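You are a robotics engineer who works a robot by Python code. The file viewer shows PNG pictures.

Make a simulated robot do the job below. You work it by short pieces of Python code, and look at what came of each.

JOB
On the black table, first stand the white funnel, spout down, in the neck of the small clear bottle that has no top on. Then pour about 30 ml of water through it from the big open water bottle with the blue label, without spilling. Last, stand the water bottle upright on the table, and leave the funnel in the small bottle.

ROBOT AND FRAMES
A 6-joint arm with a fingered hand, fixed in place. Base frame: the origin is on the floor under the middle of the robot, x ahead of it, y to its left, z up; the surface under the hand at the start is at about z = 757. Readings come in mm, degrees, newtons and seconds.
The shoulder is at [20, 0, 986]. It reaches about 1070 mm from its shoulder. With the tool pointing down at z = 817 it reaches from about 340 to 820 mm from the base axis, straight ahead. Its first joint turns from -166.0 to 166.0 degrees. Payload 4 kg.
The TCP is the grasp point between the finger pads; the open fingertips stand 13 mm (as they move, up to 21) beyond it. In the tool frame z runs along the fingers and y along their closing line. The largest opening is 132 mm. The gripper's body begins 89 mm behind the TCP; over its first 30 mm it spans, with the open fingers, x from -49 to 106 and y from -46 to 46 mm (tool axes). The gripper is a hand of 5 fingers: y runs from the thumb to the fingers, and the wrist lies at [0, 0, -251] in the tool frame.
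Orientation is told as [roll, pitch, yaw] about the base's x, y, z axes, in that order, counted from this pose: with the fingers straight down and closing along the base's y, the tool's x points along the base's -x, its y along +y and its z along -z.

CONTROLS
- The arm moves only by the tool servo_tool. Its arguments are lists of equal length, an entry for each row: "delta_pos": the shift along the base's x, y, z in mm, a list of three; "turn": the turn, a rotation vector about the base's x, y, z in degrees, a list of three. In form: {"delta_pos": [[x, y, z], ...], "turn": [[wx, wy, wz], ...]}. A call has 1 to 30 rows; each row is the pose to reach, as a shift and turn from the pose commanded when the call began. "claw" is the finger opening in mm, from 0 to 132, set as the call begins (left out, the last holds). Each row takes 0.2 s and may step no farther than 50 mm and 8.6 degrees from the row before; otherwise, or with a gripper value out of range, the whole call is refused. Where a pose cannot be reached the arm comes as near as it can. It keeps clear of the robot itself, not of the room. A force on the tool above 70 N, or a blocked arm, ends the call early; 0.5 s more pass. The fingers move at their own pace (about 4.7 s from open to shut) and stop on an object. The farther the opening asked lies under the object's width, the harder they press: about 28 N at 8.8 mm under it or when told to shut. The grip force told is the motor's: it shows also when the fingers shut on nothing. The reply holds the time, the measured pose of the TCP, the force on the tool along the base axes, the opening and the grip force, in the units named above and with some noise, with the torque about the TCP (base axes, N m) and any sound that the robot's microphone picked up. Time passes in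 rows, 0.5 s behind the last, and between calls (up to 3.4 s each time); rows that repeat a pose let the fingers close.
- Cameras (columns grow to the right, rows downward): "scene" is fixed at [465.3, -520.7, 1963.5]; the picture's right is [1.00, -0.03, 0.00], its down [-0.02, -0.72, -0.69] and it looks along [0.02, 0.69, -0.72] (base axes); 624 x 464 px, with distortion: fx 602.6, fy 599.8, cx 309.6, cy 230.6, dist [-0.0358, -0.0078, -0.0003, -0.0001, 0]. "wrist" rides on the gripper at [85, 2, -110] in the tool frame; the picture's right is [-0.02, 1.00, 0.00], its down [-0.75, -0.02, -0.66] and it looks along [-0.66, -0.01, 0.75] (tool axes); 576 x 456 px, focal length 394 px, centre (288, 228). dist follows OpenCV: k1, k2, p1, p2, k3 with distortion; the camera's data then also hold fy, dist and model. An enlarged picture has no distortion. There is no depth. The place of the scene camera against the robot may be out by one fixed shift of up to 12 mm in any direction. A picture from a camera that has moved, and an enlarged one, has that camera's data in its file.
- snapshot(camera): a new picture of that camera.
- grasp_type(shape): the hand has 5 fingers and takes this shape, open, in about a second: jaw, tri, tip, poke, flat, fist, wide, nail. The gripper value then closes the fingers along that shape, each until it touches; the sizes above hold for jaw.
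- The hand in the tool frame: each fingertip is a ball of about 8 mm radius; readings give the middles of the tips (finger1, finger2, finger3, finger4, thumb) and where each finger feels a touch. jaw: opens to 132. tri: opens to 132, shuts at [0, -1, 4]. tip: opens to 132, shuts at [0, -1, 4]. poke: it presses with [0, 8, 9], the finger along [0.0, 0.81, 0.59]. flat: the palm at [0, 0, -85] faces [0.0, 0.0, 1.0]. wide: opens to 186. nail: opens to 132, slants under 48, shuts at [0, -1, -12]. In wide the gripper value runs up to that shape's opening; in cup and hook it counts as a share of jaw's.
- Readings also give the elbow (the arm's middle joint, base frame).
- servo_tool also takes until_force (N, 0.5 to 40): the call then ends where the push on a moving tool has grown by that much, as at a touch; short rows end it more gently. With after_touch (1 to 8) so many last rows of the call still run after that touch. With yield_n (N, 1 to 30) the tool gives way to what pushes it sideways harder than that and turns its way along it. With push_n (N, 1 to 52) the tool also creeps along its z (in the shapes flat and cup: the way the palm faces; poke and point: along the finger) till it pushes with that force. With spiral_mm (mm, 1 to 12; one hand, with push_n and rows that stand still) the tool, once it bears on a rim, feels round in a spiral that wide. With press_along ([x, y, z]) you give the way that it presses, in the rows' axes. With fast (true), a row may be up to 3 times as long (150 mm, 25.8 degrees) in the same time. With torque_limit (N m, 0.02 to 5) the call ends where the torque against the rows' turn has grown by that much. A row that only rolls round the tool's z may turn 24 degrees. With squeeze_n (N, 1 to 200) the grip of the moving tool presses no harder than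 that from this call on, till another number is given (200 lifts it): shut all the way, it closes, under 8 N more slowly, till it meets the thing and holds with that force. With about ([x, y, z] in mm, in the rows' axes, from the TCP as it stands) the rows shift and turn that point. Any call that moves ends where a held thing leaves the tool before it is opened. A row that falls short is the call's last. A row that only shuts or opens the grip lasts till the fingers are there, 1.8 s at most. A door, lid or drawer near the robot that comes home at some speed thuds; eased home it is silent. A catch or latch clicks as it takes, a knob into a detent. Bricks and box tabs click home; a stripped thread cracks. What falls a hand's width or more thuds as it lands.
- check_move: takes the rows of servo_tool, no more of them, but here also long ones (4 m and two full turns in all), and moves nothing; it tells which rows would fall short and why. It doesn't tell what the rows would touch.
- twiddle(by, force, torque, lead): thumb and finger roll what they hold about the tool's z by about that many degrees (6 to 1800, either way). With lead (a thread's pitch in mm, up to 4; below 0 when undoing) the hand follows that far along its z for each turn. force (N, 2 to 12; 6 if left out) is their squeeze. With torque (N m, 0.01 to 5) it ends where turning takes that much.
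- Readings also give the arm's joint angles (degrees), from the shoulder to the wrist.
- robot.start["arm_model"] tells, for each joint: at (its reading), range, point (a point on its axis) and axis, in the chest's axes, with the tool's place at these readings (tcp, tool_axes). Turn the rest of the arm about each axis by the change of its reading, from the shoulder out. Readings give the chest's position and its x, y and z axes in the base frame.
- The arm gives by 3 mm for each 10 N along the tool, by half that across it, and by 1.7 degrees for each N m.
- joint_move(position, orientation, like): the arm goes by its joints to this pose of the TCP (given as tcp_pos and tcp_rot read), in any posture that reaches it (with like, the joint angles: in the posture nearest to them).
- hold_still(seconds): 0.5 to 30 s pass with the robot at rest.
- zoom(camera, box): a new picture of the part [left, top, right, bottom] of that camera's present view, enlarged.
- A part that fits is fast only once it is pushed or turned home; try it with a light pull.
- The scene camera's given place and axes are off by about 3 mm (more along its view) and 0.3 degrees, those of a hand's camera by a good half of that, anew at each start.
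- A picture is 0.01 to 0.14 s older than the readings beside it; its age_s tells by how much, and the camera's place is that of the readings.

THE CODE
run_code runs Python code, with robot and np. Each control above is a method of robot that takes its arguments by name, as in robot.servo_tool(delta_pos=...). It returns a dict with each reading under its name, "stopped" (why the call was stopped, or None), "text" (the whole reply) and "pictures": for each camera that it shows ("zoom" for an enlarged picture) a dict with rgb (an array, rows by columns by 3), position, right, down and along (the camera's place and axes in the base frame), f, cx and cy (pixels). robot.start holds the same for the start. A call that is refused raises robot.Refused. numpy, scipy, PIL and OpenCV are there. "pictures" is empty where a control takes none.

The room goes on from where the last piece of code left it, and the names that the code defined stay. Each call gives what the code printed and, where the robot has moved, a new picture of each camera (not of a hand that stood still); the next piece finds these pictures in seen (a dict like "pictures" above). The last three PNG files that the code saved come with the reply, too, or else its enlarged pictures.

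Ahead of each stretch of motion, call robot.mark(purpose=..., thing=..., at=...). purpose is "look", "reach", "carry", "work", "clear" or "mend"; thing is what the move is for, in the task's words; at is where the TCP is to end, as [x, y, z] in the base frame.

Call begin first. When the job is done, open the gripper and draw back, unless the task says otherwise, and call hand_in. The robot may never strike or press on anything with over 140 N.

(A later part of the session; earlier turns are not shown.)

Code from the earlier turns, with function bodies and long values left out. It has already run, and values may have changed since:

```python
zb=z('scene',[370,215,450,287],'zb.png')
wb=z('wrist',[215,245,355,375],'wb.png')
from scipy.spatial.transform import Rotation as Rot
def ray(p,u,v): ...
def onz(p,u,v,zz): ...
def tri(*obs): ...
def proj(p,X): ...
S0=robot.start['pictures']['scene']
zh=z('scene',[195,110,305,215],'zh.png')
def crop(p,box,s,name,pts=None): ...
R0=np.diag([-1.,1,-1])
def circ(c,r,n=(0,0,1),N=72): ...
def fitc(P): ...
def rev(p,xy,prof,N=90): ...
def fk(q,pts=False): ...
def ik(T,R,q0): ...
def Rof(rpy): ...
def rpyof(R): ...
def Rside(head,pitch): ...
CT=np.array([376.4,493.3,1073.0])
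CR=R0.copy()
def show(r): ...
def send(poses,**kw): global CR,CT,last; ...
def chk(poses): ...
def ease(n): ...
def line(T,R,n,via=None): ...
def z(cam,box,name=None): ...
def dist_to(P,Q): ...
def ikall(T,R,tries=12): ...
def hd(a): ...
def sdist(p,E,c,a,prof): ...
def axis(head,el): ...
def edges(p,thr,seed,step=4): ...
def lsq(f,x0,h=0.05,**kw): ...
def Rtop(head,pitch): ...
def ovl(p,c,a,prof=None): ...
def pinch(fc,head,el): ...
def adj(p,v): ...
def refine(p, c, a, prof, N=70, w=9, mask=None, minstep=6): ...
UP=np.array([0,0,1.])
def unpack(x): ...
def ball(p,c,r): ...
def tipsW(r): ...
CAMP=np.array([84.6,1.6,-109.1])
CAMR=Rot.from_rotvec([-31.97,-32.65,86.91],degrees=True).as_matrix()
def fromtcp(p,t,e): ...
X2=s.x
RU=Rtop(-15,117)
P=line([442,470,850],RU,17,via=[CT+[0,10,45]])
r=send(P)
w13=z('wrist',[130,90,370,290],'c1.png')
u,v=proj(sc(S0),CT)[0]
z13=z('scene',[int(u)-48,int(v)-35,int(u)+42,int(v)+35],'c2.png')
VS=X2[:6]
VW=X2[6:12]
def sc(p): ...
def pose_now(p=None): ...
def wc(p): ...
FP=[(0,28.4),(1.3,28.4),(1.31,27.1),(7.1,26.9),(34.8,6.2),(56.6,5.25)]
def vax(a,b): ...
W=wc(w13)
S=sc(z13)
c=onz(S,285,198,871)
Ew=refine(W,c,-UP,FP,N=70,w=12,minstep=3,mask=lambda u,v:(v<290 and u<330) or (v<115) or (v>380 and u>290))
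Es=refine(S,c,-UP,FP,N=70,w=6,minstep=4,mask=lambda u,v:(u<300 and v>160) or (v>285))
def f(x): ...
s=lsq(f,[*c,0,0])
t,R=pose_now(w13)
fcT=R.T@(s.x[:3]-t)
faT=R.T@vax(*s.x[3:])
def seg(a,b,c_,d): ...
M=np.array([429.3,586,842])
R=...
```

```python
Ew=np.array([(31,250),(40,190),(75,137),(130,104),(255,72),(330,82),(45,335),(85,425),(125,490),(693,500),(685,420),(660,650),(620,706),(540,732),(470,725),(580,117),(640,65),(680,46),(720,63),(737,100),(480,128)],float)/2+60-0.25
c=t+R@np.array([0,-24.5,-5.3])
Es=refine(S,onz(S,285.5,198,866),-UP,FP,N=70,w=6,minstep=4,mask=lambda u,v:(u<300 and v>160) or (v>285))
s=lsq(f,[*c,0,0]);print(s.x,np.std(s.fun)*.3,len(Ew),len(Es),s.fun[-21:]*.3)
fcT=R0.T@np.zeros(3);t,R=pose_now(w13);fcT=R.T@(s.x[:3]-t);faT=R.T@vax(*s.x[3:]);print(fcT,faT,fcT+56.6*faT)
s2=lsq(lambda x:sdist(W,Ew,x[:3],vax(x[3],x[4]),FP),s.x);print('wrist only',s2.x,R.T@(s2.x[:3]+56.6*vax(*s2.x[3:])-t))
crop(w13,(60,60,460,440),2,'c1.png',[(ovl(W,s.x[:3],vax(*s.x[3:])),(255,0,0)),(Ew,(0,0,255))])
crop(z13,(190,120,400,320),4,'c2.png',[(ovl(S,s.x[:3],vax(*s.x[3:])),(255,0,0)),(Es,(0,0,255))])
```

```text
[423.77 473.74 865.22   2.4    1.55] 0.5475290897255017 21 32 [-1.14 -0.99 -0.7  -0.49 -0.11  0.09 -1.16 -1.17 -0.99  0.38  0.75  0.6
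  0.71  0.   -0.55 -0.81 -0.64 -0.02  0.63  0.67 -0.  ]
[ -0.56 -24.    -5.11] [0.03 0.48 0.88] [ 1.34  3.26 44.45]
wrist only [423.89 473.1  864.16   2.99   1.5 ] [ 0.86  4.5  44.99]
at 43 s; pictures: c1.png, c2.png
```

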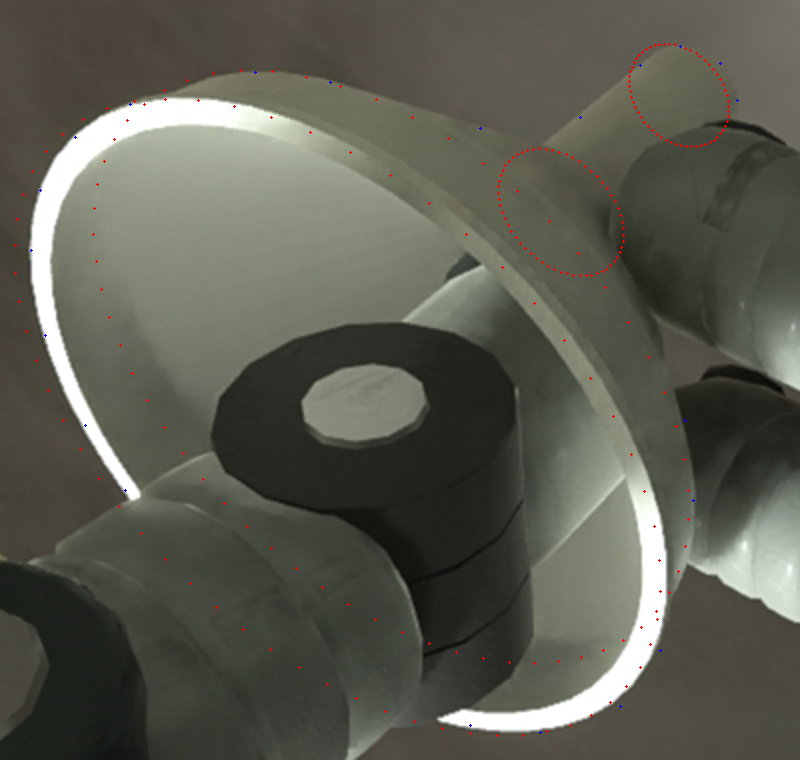

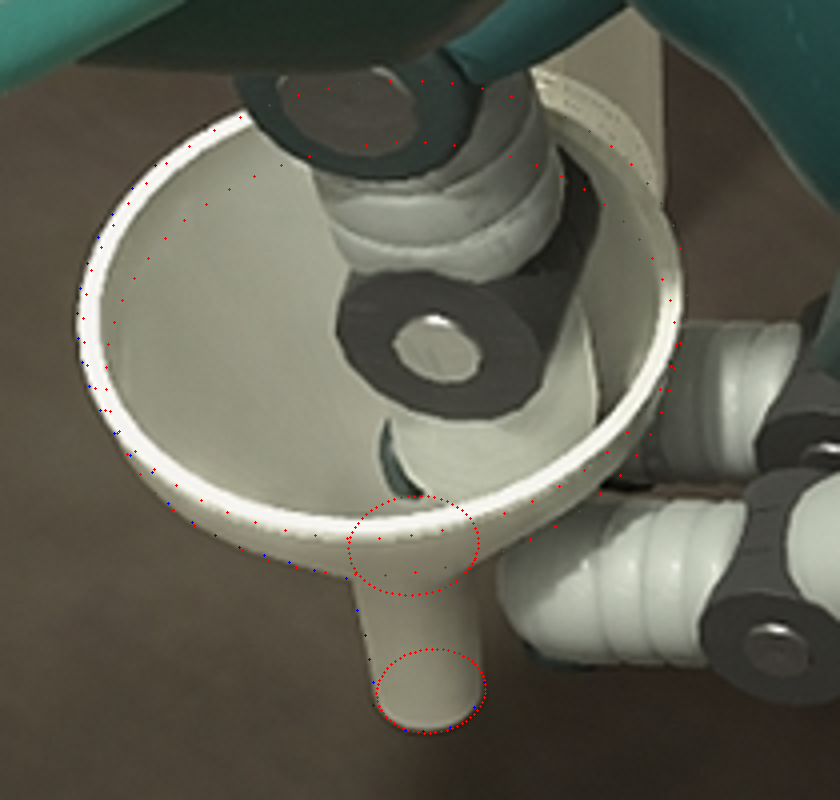

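```python
tipT=np.array([1.1,3.8,44.7]);faT=np.array([0.028,0.485,0.874]);faT/=np.linalg.norm(faT)
def align(R,aT,target):
    a=R@aT;ax=np.cross(a,target);return Rot.from_rotvec(ax/np.linalg.norm(ax)*np.arctan2(np.linalg.norm(ax),a@target)).as_matrix()@R
RI=align(Rtop(-47,117),faT,-UP)
TH=M+[0,0,9]-RI@tipT
P=line(TH,RI,14,via=[CT+[0,0,65],TH+[0,-25,25]])
q=np.array(last['joint angles'])
for t,R in P:
    q,e=ik(t,R,q);print((t+R@tipT).round(0),q.round(0),round(e,1))
c=chk(P);print(c)
if c.startswith('every row'):
    robot.mark(purpose='carry',thing='white funnel',at=(TH-[0,0,32]).tolist())
    r=send(P);show(r)
    w14=z('wrist',[240,50,400,180],'c1.png');z14=z('scene',[245,180,325,252],'c2.png')
```

```text
[426. 476. 811.] [-34.  55.   0.  67. -57.  66. 100.] 0.0
[426. 477. 819.] [-34.  55.   0.  67. -58.  66. 102.] 0.0
[426. 479. 829.] [-33.  54.   0.  67. -60.  65. 106.] 0.0
[426. 485. 840.] [-33.  54.   0.  65. -62.  65. 111.] 0.0
[426. 495. 850.] [-33.  54.   0.  64. -64.  64. 117.] 0.0
[427. 507. 858.] [-34.  54.   0.  62. -66.  64. 122.] 0.0
[427. 522. 863.] [-34.  55.   0.  60. -67.  63. 127.] 0.0
[427. 537. 866.] [-35.  55.   0.  58. -67.  61. 131.] 0.0
[428. 552. 865.] [-36.  55.   0.  58. -66.  60. 134.] 0.0
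[428. 565. 862.] [-37.  56.   0.  58. -63.  59. 135.] 0.0
[429. 574. 859.] [-37.  56.   0.  58. -61.  57. 136.] 0.0
[429. 581. 855.] [-38.  55.   0.  59. -59.  56. 136.] 0.0
[429. 585. 852.] [-38.  55.   0.  60. -57.  55. 136.] 0.0
[429. 586. 851.] [-38.  55.   0.  60. -57.  55. 136.] 0.0
every row is in reach
fingertips at the last pose, as now bent (base frame): [[521.0, 538.0, 849.0], [452.0, 580.0, 885.0], [434.0, 564.0, 886.0], [469.0, 491.0, 852.0], [435.0, 580.0, 894.0]]
clock: 46.2
tcp_pos: [441.5, 574.0, 892.9]
tcp_rot: [-29.1, -1.5, -137.0]
wrist_force: [-0.6, 0.2, -0.8]
torque: [-0.02, -0.02, 0.02]
grip_width: 0.0
grasp_force: 3.7
shape: tip
fingertips: [[34.7, 90.2, -2.9], [12.0, 4.9, 5.2], [-12.1, 4.7, 5.3], [-34.6, 89.0, -1.5], [0.1, -8.9, 3.1]]
touch: [-, [8.5, -1.5, 4.9], [-9.7, -1.0, 3.6], -, [0.0, -0.9, 4.6]]
joint angles: [-38.1, 55.2, 0.0, 59.9, -57.0, 54.9, 135.9]
elbow: [332.8, 246.1, 1211.6]
joints allow a turn about the tool's z of: [30.0, -310.0]
chest position: [0.2, 0.1, 985.9]
chest axes: [[1.0, 0.0, 0.0], [0.0, 1.0, 0.0], [0.0, 0.0, 1.0]]
at 46 s; pictures: scene, wrist, c1.png, c2.png
```

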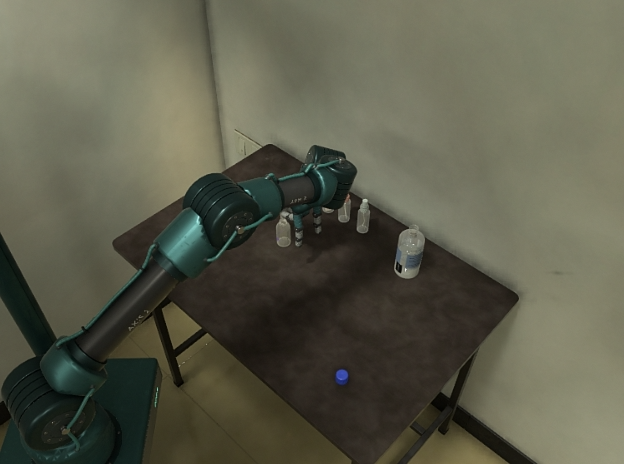

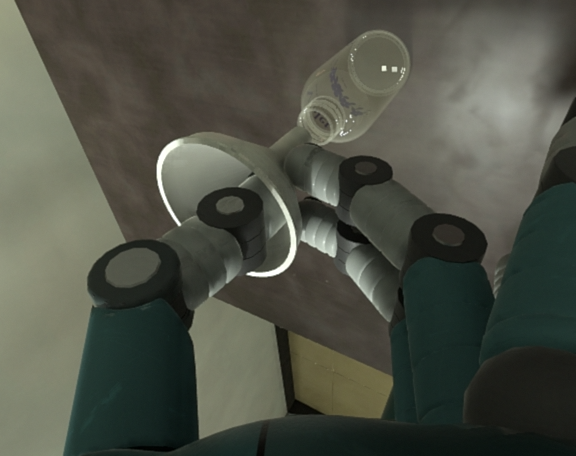

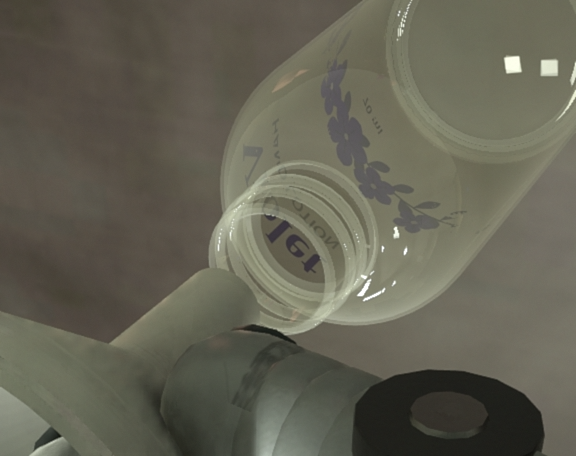

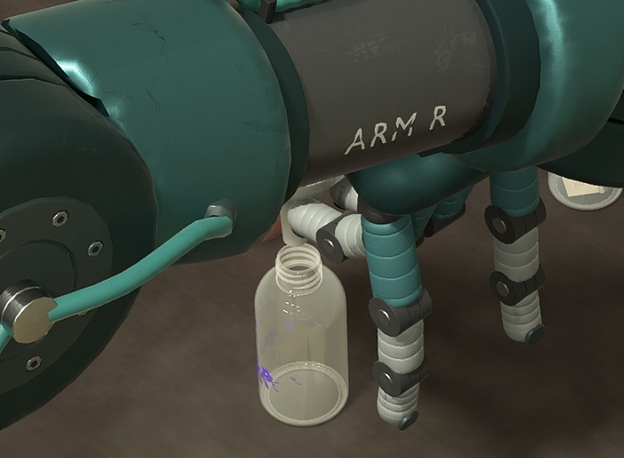

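```python
W=wc(w14);S=sc(z14);t,R=pose_now(w14);tip=t+R@tipT;print(tip,TH)
crop(w14,(170,170,380,350),5,'c1.png',[(proj(W,circ(tip,5.25)),(255,0,0)),(np.vstack([proj(W,circ(M,9.2)),proj(W,circ(M,8))]),(0,0,255))])
crop(z14,(260,200,340,300),10,'c2.png',[(proj(S,circ(tip,5.25)),(255,0,0)),(np.vstack([proj(S,circ(M,9.2)),proj(S,circ(M,8))]),(0,0,255))])
```

```text
[429.62 586.46 851.63] [441.87 572.61 891.94]
at 46 s; pictures: c1.png, c2.png
```

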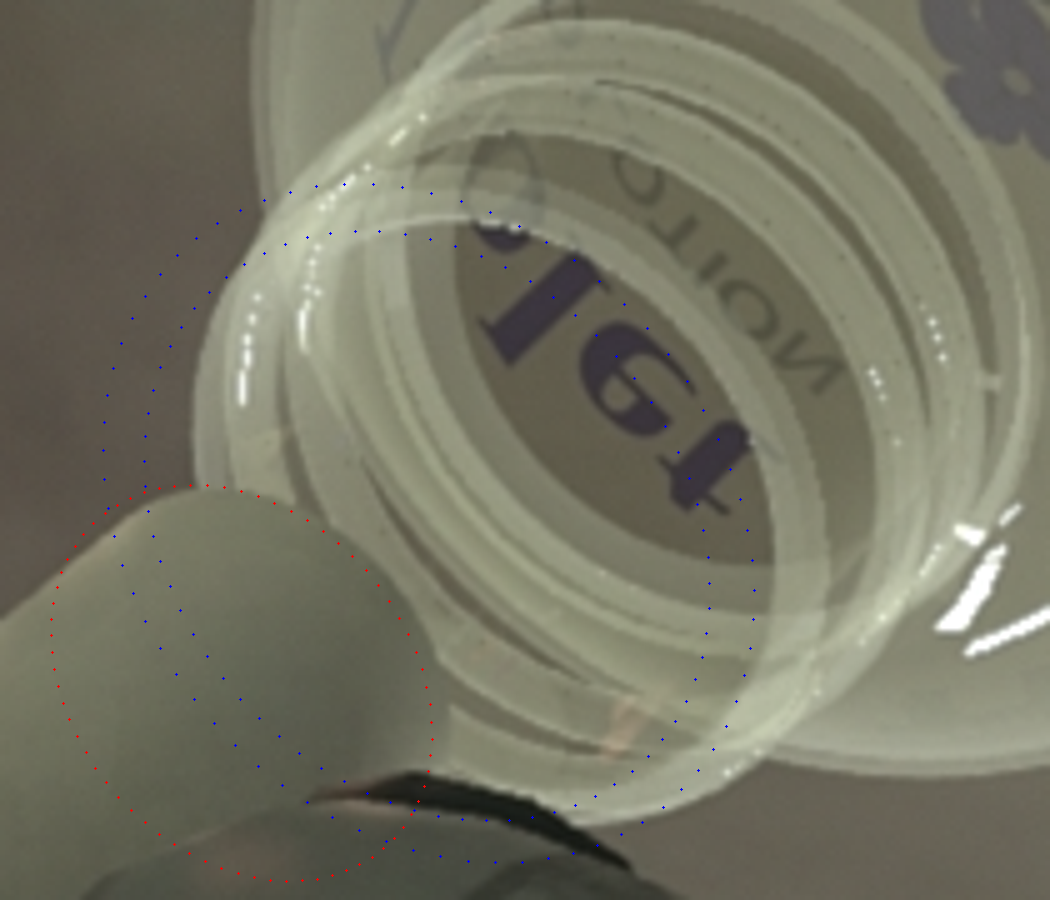

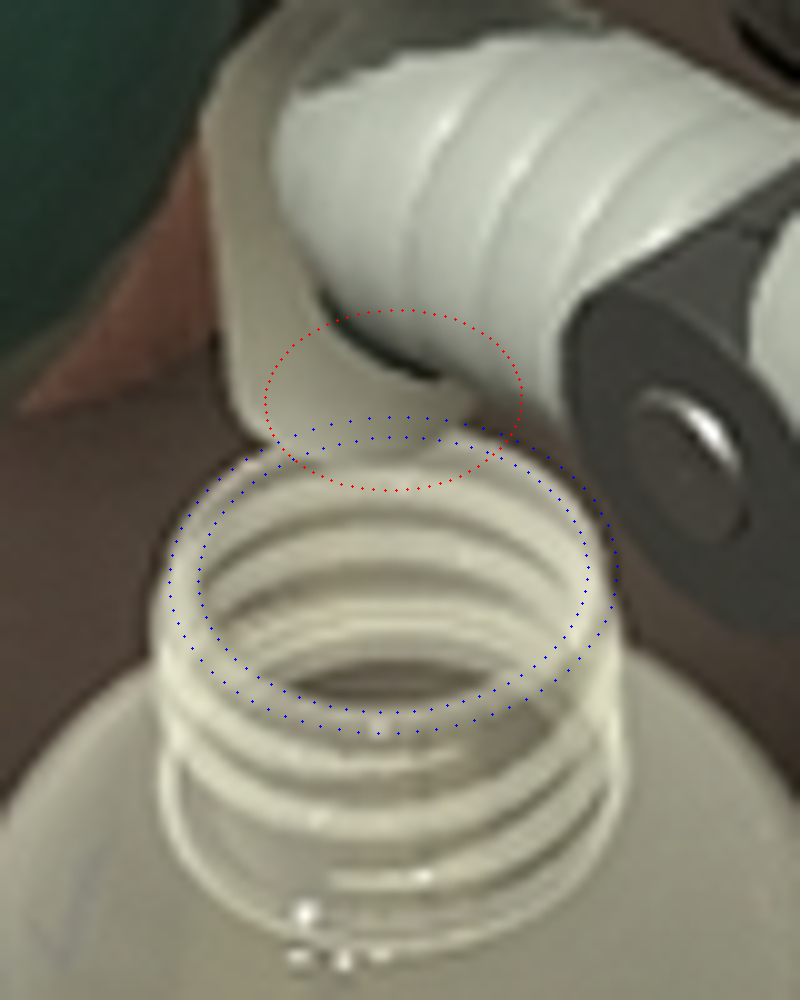

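```python
mw=proj(W,M)[0]+np.array([81,-28])/5;ms=proj(S,M)[0]+np.array([-9,3])/10
tw_=proj(W,tip)[0]+np.array([7,0])/5;ts=proj(S,tip)[0]+np.array([-39,-22])/10
m3,e1=tri((W,*mw),(S,*ms));t3,e2=tri((W,*tw_),(S,*ts));print(m3,e1,t3,e2,m3-t3)
print('wrist only, known heights',onz(W,*mw,841.5)-onz(W,*tw_,tip[2]), 'scene only',onz(S,*ms,841.5)-onz(S,*ts,tip[2]))
```

```text
[429.84 585.71 841.07] [1.13, 1.13] [428.78 586.8  851.69] [0.94, 0.94] [  1.05  -1.1  -10.62]
wrist only, known heights [  1.63  -1.15 -10.13] scene only [  0.9   -1.44 -10.13]
at 46 s; pictures: none, as the robot has not moved
```

```python
T1=CT+np.array([1.1,-1.15,-32.0])
robot.mark(purpose='carry',thing='white funnel',at=T1.tolist())
P=[(CT+np.array([1.1*min(1,k/2),-1.15*min(1,k/2),-d]),CR) for k,d in enumerate([2,5,8.5,12,16,20,24,27.5,30.5,32],1)]
r=send(P,until_force=3.5);show(r)
w15=z('wrist',[200,50,420,240],'c1.png');z15=z('scene',[245,180,325,252],'c2.png')
```

```text
clock: 48.5
tcp_pos: [443.0, 572.3, 859.7]
tcp_rot: [-29.1, -1.5, -136.9]
wrist_force: [-0.3, -1.1, 0.3]
torque: [0.0, -0.02, 0.03]
grip_width: 0.0
grasp_force: 3.8
shape: tip
fingertips: [[34.7, 90.2, -2.9], [11.5, 4.7, 6.6], [-12.1, 4.7, 5.3], [-34.6, 89.0, -1.5], [0.1, -8.9, 3.1]]
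touch: [-, [9.0, -1.3, 3.8], [-8.8, -0.9, 4.2], -, [-0.1, 0.1, 3.5]]
joint angles: [-38.2, 56.0, 0.0, 63.9, -51.8, 52.0, 129.5]
elbow: [335.9, 244.7, 1203.4]
joints allow a turn about the tool's z of: [40.0, -300.0]
chest position: [0.2, 0.1, 985.9]
chest axes: [[1.0, 0.0, 0.0], [0.0, 1.0, 0.0], [0.0, 0.0, 1.0]]
at 49 s; pictures: scene, wrist, c1.png, c2.png
```

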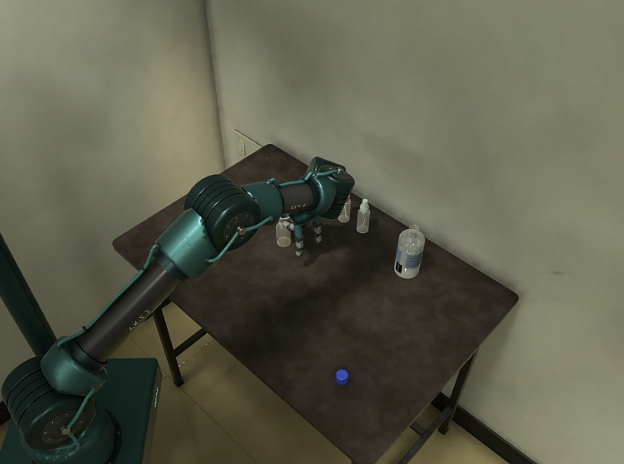

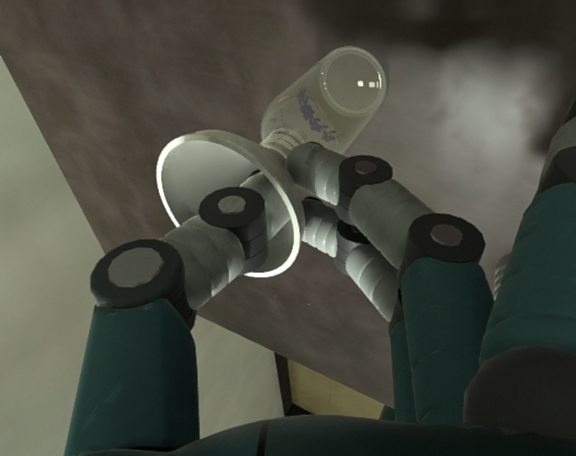

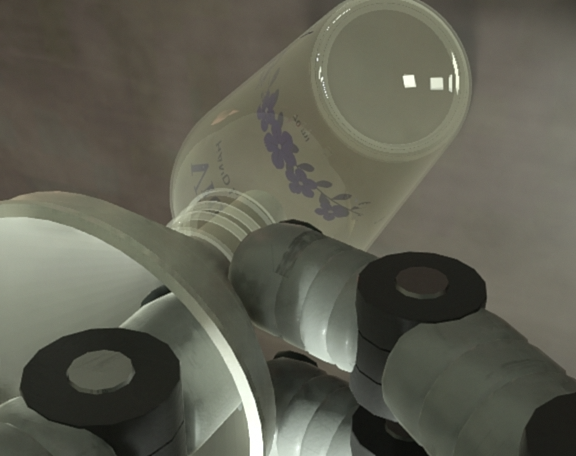

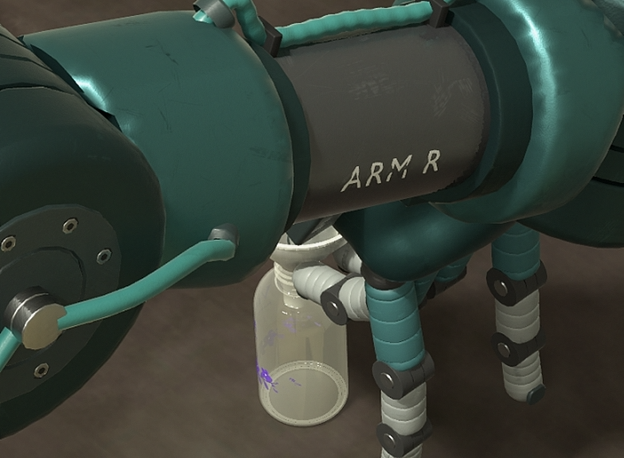

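```python
T2=CT-50*CR[:,2]
robot.mark(purpose='clear',thing='white funnel',at=T2.tolist())
r=send([(CT,CR)]*2,claw=20);print(r['fingertips'],r.get('touch'),r['grip_width'])
if r['grip_width']>16 and not any(t is not None and t!='-' for t in (r.get('touch') or [])):
    r=send(line(T2,CR,8))
show(r)
w16=z('wrist',[160,20,420,240],'c1.png');z16=z('scene',[245,180,325,252],'c2.png')
```

```text
[[34.8, 101.2, -11.2], [12.8, 17.8, 6.1], [-12.0, 18.4, 5.0], [-35.0, 102.2, -11.3], [0.8, -20.2, 2.9]] None 18.6
clock: 52.2
tcp_pos: [460.3, 554.2, 903.4]
tcp_rot: [-29.1, -1.4, -137.0]
wrist_force: [0.2, 0.3, -0.2]
torque: [-0.04, -0.01, 0.0]
grip_width: 18.6
grasp_force: 0.0
shape: tip
fingertips: [[35.1, 102.6, -12.1], [12.8, 17.8, 6.1], [-12.0, 18.4, 5.0], [-35.0, 102.2, -11.3], [0.8, -20.2, 2.9]]
joint angles: [-35.8, 55.4, 0.0, 58.0, -60.5, 56.6, 137.6]
elbow: [339.5, 232.3, 1208.5]
joints allow a turn about the tool's z of: [30.0, -310.0]
chest position: [0.2, 0.1, 985.9]
chest axes: [[1.0, 0.0, 0.0], [0.0, 1.0, 0.0], [0.0, 0.0, 1.0]]
at 52 s; pictures: scene, wrist, c1.png, c2.png
```

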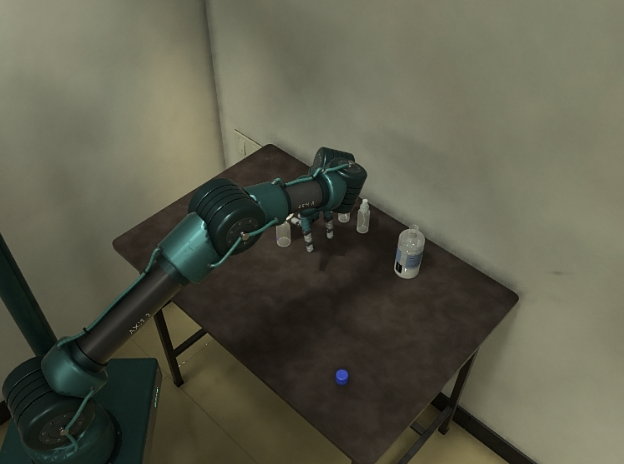

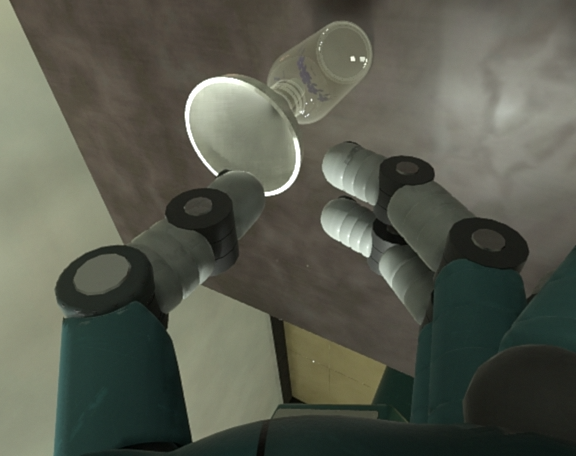

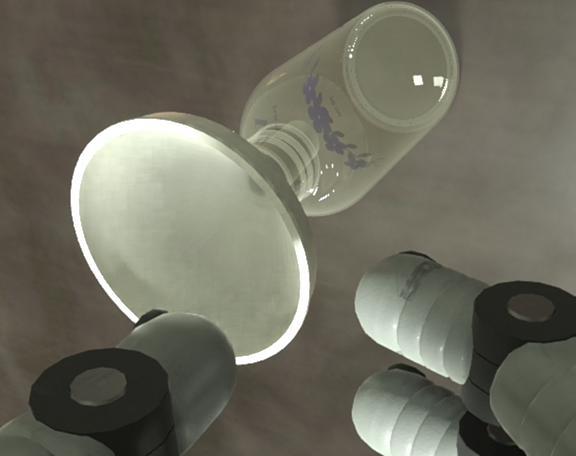

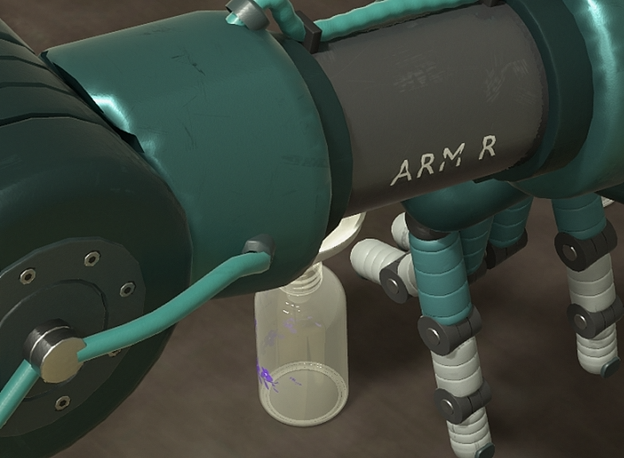

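```python
W16=wc(w16)
zb2=z('scene',[370,218,450,284]);Sb=sc(zb2);Wb=adj(fromtcp(wb,[376.3,493.2,1072.9],[0,0,0]),VW)
print(tri((sc(zb),337,82),(Wb,286,409)))
B=np.array([748,477.5])
BP=[(0,29),(5,33),(90,33),(118,33),(138,12),(160,11.5)]
def ovb(p,B,BP): return np.vstack([proj(p,circ([B[0],B[1],757.3+h],r,N=70)) for h,r in BP])
crop(zb2,(170,10,450,450),3,'c1.png',[(ovb(Sb,B,BP),(255,0,0))])
crop(wb,(180,25,400,440),3,'c2.png',[(ovb(Wb,B,BP),(255,0,0))])
```

```text
(array([747.49, 478.55, 916.2 ]), [0.28, 0.28])
at 52 s; pictures: c1.png, c2.png
```

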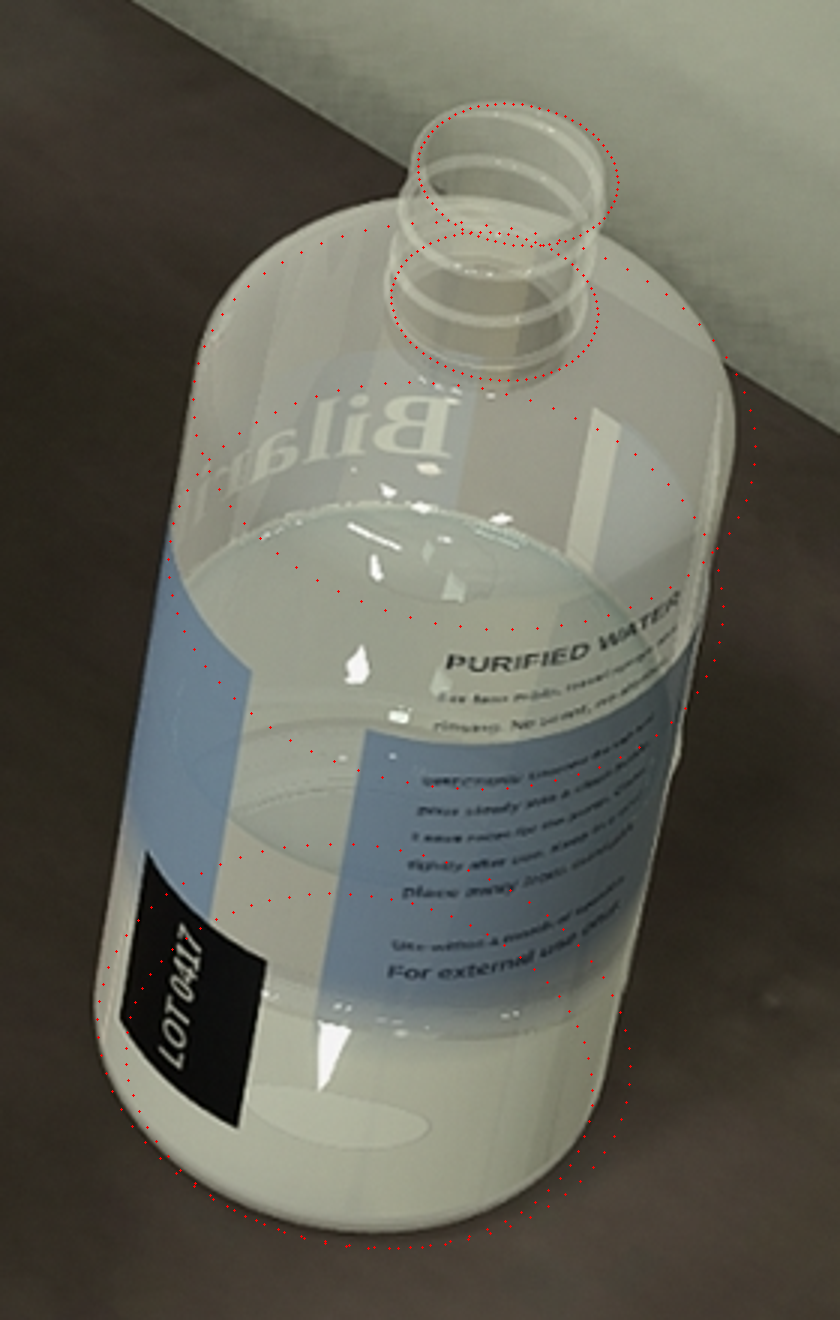

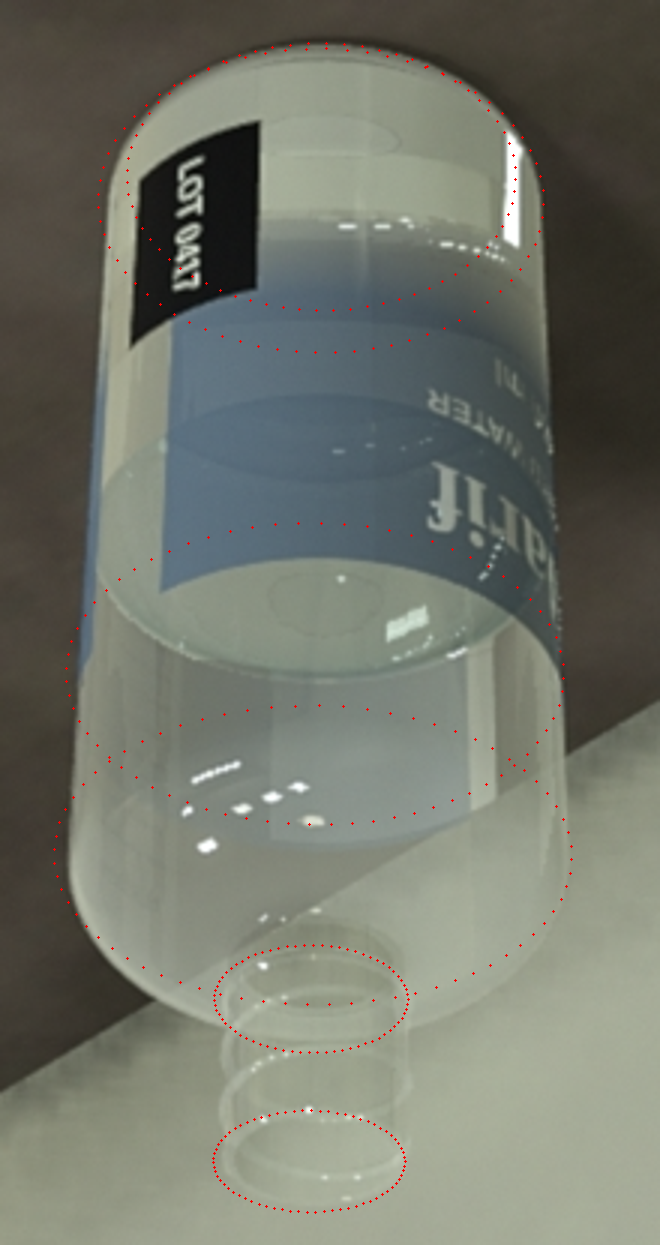

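```python
Eb=np.array([(95,1000),(120,840),(147,680),(172,525),(195,375),(228,293),(300,227),(385,199),(625,236),(690,302),(735,410),(722,510),(650,870),(622,1000),(600,1100),(540,1180),(450,1225),(360,1233),(260,1213),(160,1150),(108,1075),(500,101),(440,118),(570,117),(603,165),(412,165)],float)/3+[170,10]-0.33
Ewb=np.array([(325,43),(220,62),(140,122),(108,200),(100,380),(88,560),(76,740),(69,860),(100,940),(170,1000),(440,1010),(520,950),(568,860),(565,720),(557,540),(550,380),(541,200),(505,115),(430,62),(312,1210),(222,1160),(402,1165)],float)/3+[180,25]-0.33
def bprof(R,h1,h2,rn,H):
    return [(0,R-4),(1.2,R-1.2),(4,R)]+[(h1+(h2-h1)*np.sin(a),rn+(R-rn)*np.cos(a)) for a in np.linspace(0,np.pi/2,7)]+[(H,rn)]
def f(x):
    c=np.array([x[0],x[1],757.3]);pr=bprof(*x[2:])
    return np.r_[sdist(Sb,Eb,c,UP,pr)/2.8,sdist(Wb,Ewb,c,UP,pr)/2.5]
s=lsq(f,[747.5,478.5,32,116,135,11,160]);print(s.x,np.std(s.fun));BX=s.x;B=BX[:2];BP=bprof(*BX[2:])
Rb=BX[2]
for p,uv in ((Sb,np.array([395,505])/3+[170,10]),(Wb,np.array([322,679])/3+[180,25]),(Wb,np.array([322,396])/3+[180,25])):
    hs=np.arange(40,100,0.1);d=[abs(np.linalg.norm(onz(p,*uv,757.3+h)[:2]-B)-(Rb-1)) for h in hs];print('level',hs[np.argmin(d)])
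hh=np.arange(1,BX[6],0.5)+0.25;ri=np.interp(hh,*np.array(BP).T)-1.0
def vol_tilt(deg):
    th=np.radians(deg);lip=BX[6]*np.cos(th)-(BX[5]-1)*np.sin(th)
    u=np.clip((lip-hh*np.cos(th))/np.sin(th)/ri,-1,1)
    return (ri**2*(np.arcsin(u)+u*np.sqrt(1-u*u)+np.pi/2)).sum()*0.5/1000
print('cap',(np.pi*ri**2).sum()*.5/1000,'V(67)',(np.pi*ri[hh<67]**2).sum()*.5/1000)
print([(d,round(vol_tilt(d))) for d in range(66,92,2)])
```

```text
[746.91 478.55  31.57 120.29 130.95  10.81 160.57] 0.5784492174742175
level 69.50000000000043
level 68.5000000000004
level 68.2000000000004
cap 382.2794218154181 V(67) 193.43914183202588
[(66, 347), (68, 340), (70, 331), (72, 320), (74, 305), (76, 287), (78, 265), (80, 240), (82, 215), (84, 189), (86, 162), (88, 136), (90, 111)]
at 52 s; pictures: none, as the robot has not moved
```

```python
o,d=ray(sc(zh),467,140);pb=o+d*(493.3-12-o[1])/d[1];print('box corner in tool',R0.T@(pb-[376.3,493.3,1073]))
HP=np.array([[35,74,5,9],[-35,74,5,9],[0,-76,3,10],[35,70,-30,11],[-35,70,-30,11],[0,-58,-47,14],[0,0,-115,52],[95,0,-118,20],[-62,0,-120,18],[0,0,-180,36],[0,0,-251,50],[0,45,-251,42],[0,-45,-251,42]],float)
OB={'funnel':(429.5,586,29,877),'water':(*B,32,918),'s1':(553,717,18,870),'s2':(597,677,18,870),'s3':(647,632,18,870),'blue':(556,162,16,782),'pink':(407,693,12,780)}
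def cyl(p,o):
    dr=max(np.hypot(p[0]-o[0],p[1]-o[1])-o[2],0);dz=max(p[2]-o[3],0);return np.hypot(dr,dz)
def audit(P,pts=HP,skip=()):
    q=np.array(last['joint angles']);best={};qs=[]
    for t,R in P:
        q,e=ik(t,R,q);qs.append(q);J=fk(q,True)[2]
        S_=[(t+R@p[:3],p[3]) for p in pts]+[(J[3]+(J[5]-J[3])*k,50) for k in (.25,.5,.75)]
        for p,rr in S_:
            for n,o in OB.items():
                if n not in skip: best[n]=min(best.get(n,1e9),round(cyl(p,o)-rr))
            best['table']=min(best.get('table',1e9),round(p[2]-rr-757.3))
    qs=np.array(qs);print(best,'\nqmin',qs.min(0).round(0),'qmax',qs.max(0).round(0),'maxstep',np.abs(np.diff(qs,axis=0)).max().round(1))
RB=Rside(35,0);HG=79.;ZB=-46.5
TB=np.r_[B,757.3+HG]-RB@np.array([0,1.0,ZB]);preB=TB-112*RB[:,2]+[0,0,6]
P=line(preB,RB,26,via=[[520,450,930],[590,380,880]])
audit(P);print(TB,preB,chk(P))
def Rpour(H,tilt): return Rside(H,0)@Rot.from_euler('z',tilt,degrees=True).as_matrix()
lipT=np.array([160.6-HG,1+10.8,ZB])
for H in (65,70,75,80,85):
    for tl in (0,87):
        R=Rpour(H,tl);T=np.array([429.5,586,885 if tl else 960])-(8 if tl else 60)*hd(H-90)-R@lipT
        print(H,tl,T.round(0),ik(T,R,[-55,50,0,120,-30,-60,60+tl])[0].round(0))
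```

```text
box corner in tool [ -70.54  -12.   -105.24]
{'funnel': 51, 'water': 54, 's1': 161, 's2': 134, 's3': 98, 'blue': 68, 'pink': 166, 'table': 5} 
qmin [-36.  34.   0.  59. -60. -73.  69.] qmax [-27.  61.   0. 116. -19.  57. 137.] maxstep 8.6
[784.42 506.04 836.3 ] [692.68 441.8  842.3 ] every row is in reach
fingertips at the last pose, as now bent (base frame): [[741.0, 352.0, 877.0], [708.0, 431.0, 854.0], [707.0, 431.0, 830.0], [742.0, 353.0, 807.0], [683.0, 461.0, 842.0]]
65 0 [384. 658. 878.] [-51.  59.   0. 112. -61. -73.  30.]
65 87 [367. 666. 893.] [-54.  55.   0. 114. -47. -75. 131.]
70 0 [378. 654. 878.] [-48.  62.   0. 112. -75. -67.  16.]
70 87 [361. 661. 893.] [-50.  59.   0. 114. -71. -69. 107.]
75 0 [372. 649. 878.] [-45.  62.   0. 112. -80. -60.  11.]
75 87 [354. 654. 893.] [-47.  60.   0. 114. -79. -62.  99.]
80 0 [367. 644. 878.] [-43.  63.   0. 111. -82. -53.  10.]
80 87 [349. 647. 893.] [-45.  61.   0. 114. -82. -54.  96.]
85 0 [362. 639. 878.] [-41.  63.   0. 110. -83. -46.   9.]
85 87 [344. 640. 893.] [-42.  61.   0. 113. -84. -47.  95.]
at 52 s; pictures: scene, wrist
```

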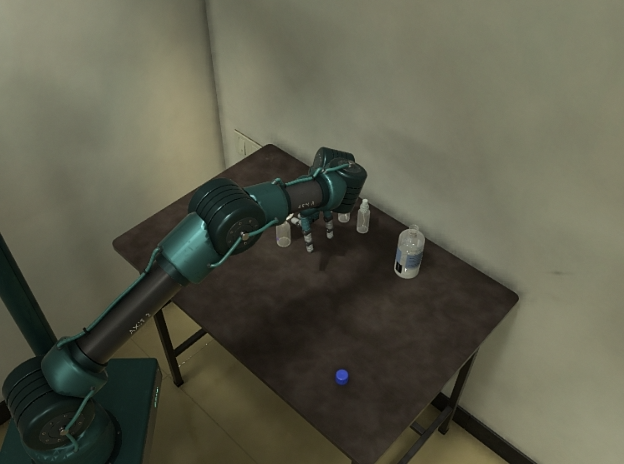

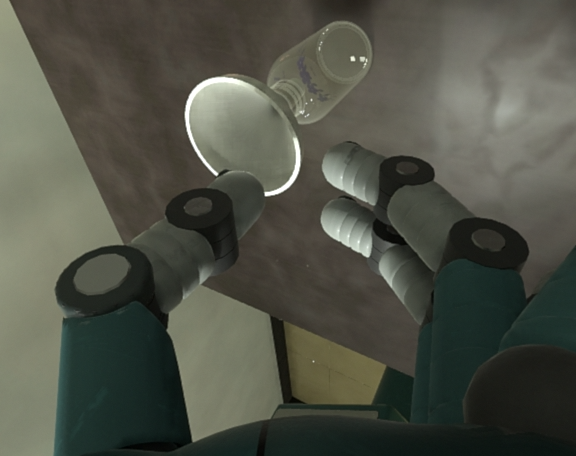

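```python
robot.mark(purpose='reach',thing='big open water bottle with the blue label',at=TB.tolist())
r=robot.grasp_type(shape='jaw')
r=send(P,claw=100,squeeze_n=12);show(r)
z17=z('scene',[250,185,320,252],'c2.png')
```

```text
clock: 58.7
tcp_pos: [693.4, 443.8, 842.3]
tcp_rot: [-151.4, 89.8, 63.5]
wrist_force: [-0.6, 0.1, 0.2]
torque: [-0.03, -0.01, 0.01]
grip_width: 99.6
grasp_force: 0.1
shape: jaw
fingertips: [[34.2, 58.1, 5.1], [12.7, 57.6, 4.5], [-11.3, 57.7, 4.6], [-35.5, 59.2, 4.7], [-0.3, -59.8, 3.0]]
joint angles: [-30.2, 61.1, 0.0, 102.8, -16.8, -73.4, 74.0]
elbow: [380.8, 211.1, 1172.8]
joints allow a turn about the tool's z of: [100.0, -250.0]
chest position: [0.2, 0.1, 985.9]
chest axes: [[1.0, 0.0, 0.0], [0.0, 1.0, 0.0], [0.0, 0.0, 1.0]]
at 59 s; pictures: scene, wrist, c2.png
```

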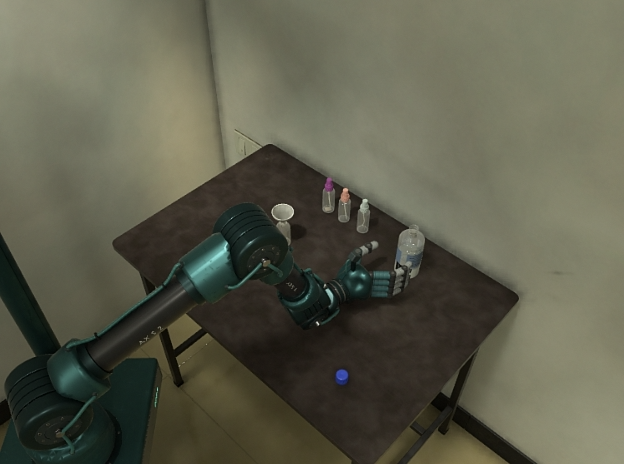

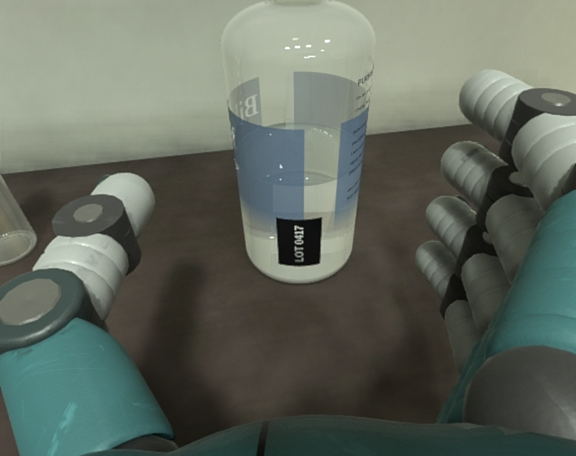

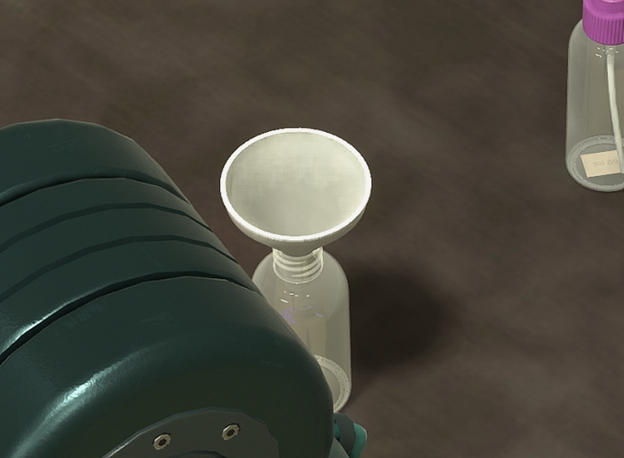

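```python
w17=z('wrist',[115,0,485,293]);W=wc(w17);S17=sc(z17)
E17=refine(S17,np.array([429,586,875.]),-UP,FP[:5],N=70,w=8,mask=lambda u,v:v<235)
E16=refine(W16,np.array([429,586,875.]),-UP,FP[:5],N=70,w=16,minstep=8,mask=lambda u,v:(u<150 and v<300) or (v>300 and u>245))
s=lsq(lambda x:np.r_[sdist(S17,E17,x[:3],vax(*x[3:]),FP)/2.6,sdist(W16,E16,x[:3],vax(*x[3:]),FP)/4.5]/.3,[429,586,875,0,0]);print('funnel',s.x,np.std(s.fun)*.3,len(E16),len(E17));FC=s.x[:3]
crop(w17,(150,0,430,456),3,'c1.png',[(ovb(W,B,[BP[0],BP[2],BP[3],BP[6],(68.5,30.6)]),(255,0,0))])
zhand=z('scene',[320,215,440,315],'c2.png')
```

```text
funnel [429.32 584.17 875.66   1.99   2.07] 0.6439366989571229 34 60
at 59 s; pictures: c1.png, c2.png
```

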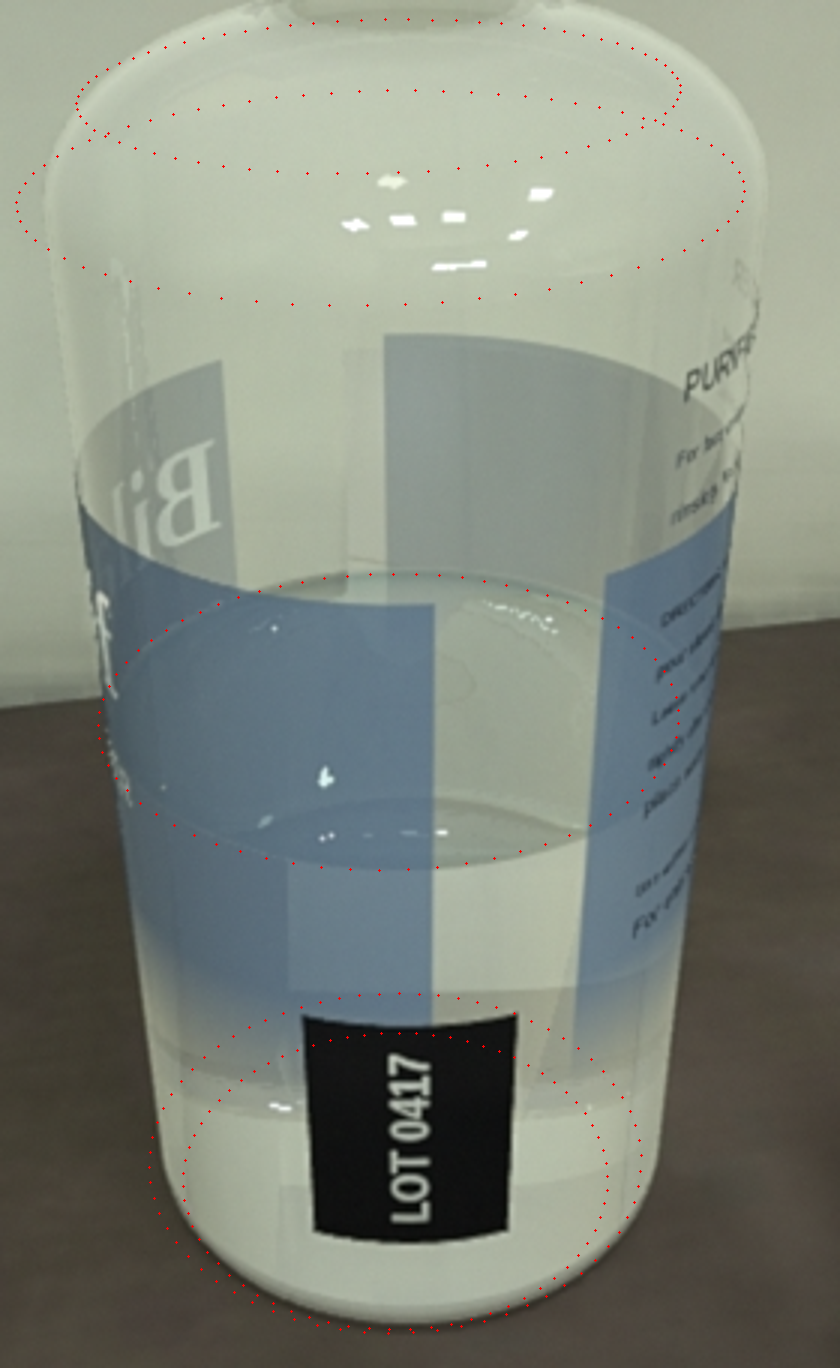

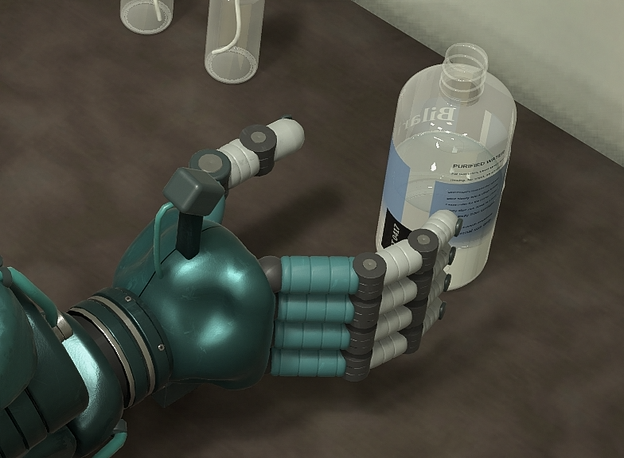

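```python
Sh=sc(zhand)
for n,uv,xx in (('f MCP',(270,272),35),('f PIP',(370,265),44),('f DIP',(424,240),43),('f tip',(447,223),35),('t MCP',(210,163),12),('t IP',(258,136),10),('t tip',(288,134),0),('palm edge',(228,228),35)):
    print(n,CR.T@(onz(Sh,*uv,CT[2]+xx)-CT))
B=B+1.5*RB[:2,1]
TB=np.r_[B,757.3+HG]-RB@np.array([0,1.0,ZB])
robot.mark(purpose='reach',thing='big open water bottle with the blue label',at=TB.tolist())
r=send(line(TB,RB,12));show(r)
z18=z('scene',[355,205,465,300],'c2.png')
```

```text
f MCP [ 35.    28.3  -89.13]
f PIP [ 44.    60.13 -50.89]
f DIP [ 43.    63.47 -16.95]
f tip [35.   57.45  5.85]
t MCP [ 12.   -62.81 -51.74]
t IP [ 10.   -63.94 -16.82]
t tip [  0.   -61.95   3.96]
palm edge [ 35.    -7.07 -87.4 ]
clock: 61.4
tcp_pos: [784.3, 506.0, 836.6]
tcp_rot: [-146.1, 89.9, 68.8]
wrist_force: [-0.2, -1.1, -0.3]
torque: [0.0, -0.01, 0.01]
grip_width: 99.6
grasp_force: 0.0
shape: jaw
fingertips: [[34.2, 58.1, 5.1], [12.7, 57.6, 4.5], [-11.3, 57.7, 4.6], [-35.5, 59.2, 4.7], [-0.3, -59.8, 3.0]]
joint angles: [-32.4, 68.7, 0.0, 78.5, -4.5, -57.2, 86.3]
elbow: [391.0, 235.7, 1111.9]
joints allow a turn about the tool's z of: [80.0, -260.0]
chest position: [0.2, 0.1, 985.9]
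chest axes: [[1.0, 0.0, 0.0], [0.0, 1.0, 0.0], [0.0, 0.0, 1.0]]
at 61 s; pictures: scene, wrist, c2.png
```

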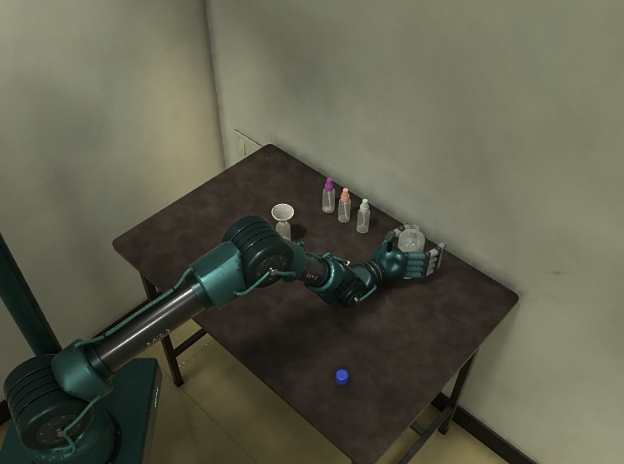

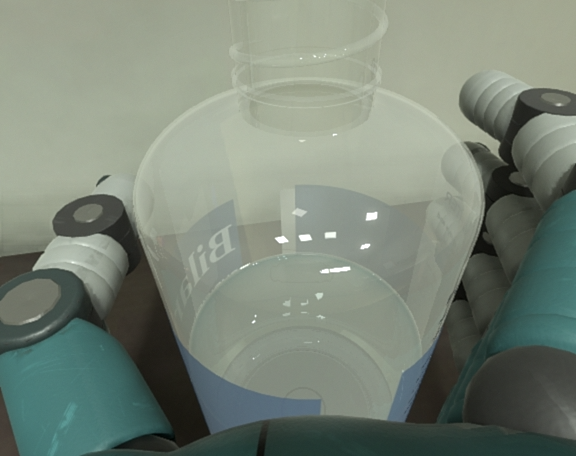

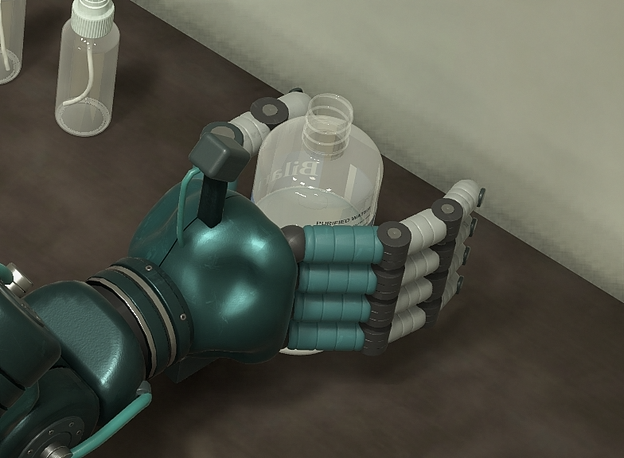

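```python
Wpre=seen['wrist']
r=send([(CT,CR)]*6,claw=36);print(r['text']);F0=r.get('mean force')
```

```text
clock: 64.6
tcp_pos: [784.2, 505.9, 836.8]
tcp_rot: [-150.8, 89.8, 64.2]
wrist_force: [-0.3, 0.3, -0.7]
mean force: [-0.02, 0.17, -0.01]
torque: [0.0, 0.03, 0.0]
grip_width: 35.7
grasp_force: 0.0
shape: jaw
fingertips: [[35.6, 26.2, 4.4], [12.4, 25.8, 4.7], [-12.3, 26.0, 4.5], [-34.9, 26.4, 4.6], [0.5, -29.0, 2.9]]
joint angles: [-32.4, 68.6, 0.0, 78.5, -4.5, -57.3, 86.3]
elbow: [389.5, 233.0, 1114.0]
joints allow a turn about the tool's z of: [80.0, -260.0]
chest position: [0.2, 0.1, 985.9]
chest axes: [[1.0, 0.0, 0.0], [0.0, 1.0, 0.0], [0.0, 0.0, 1.0]]
at 65 s; pictures: scene, wrist
```

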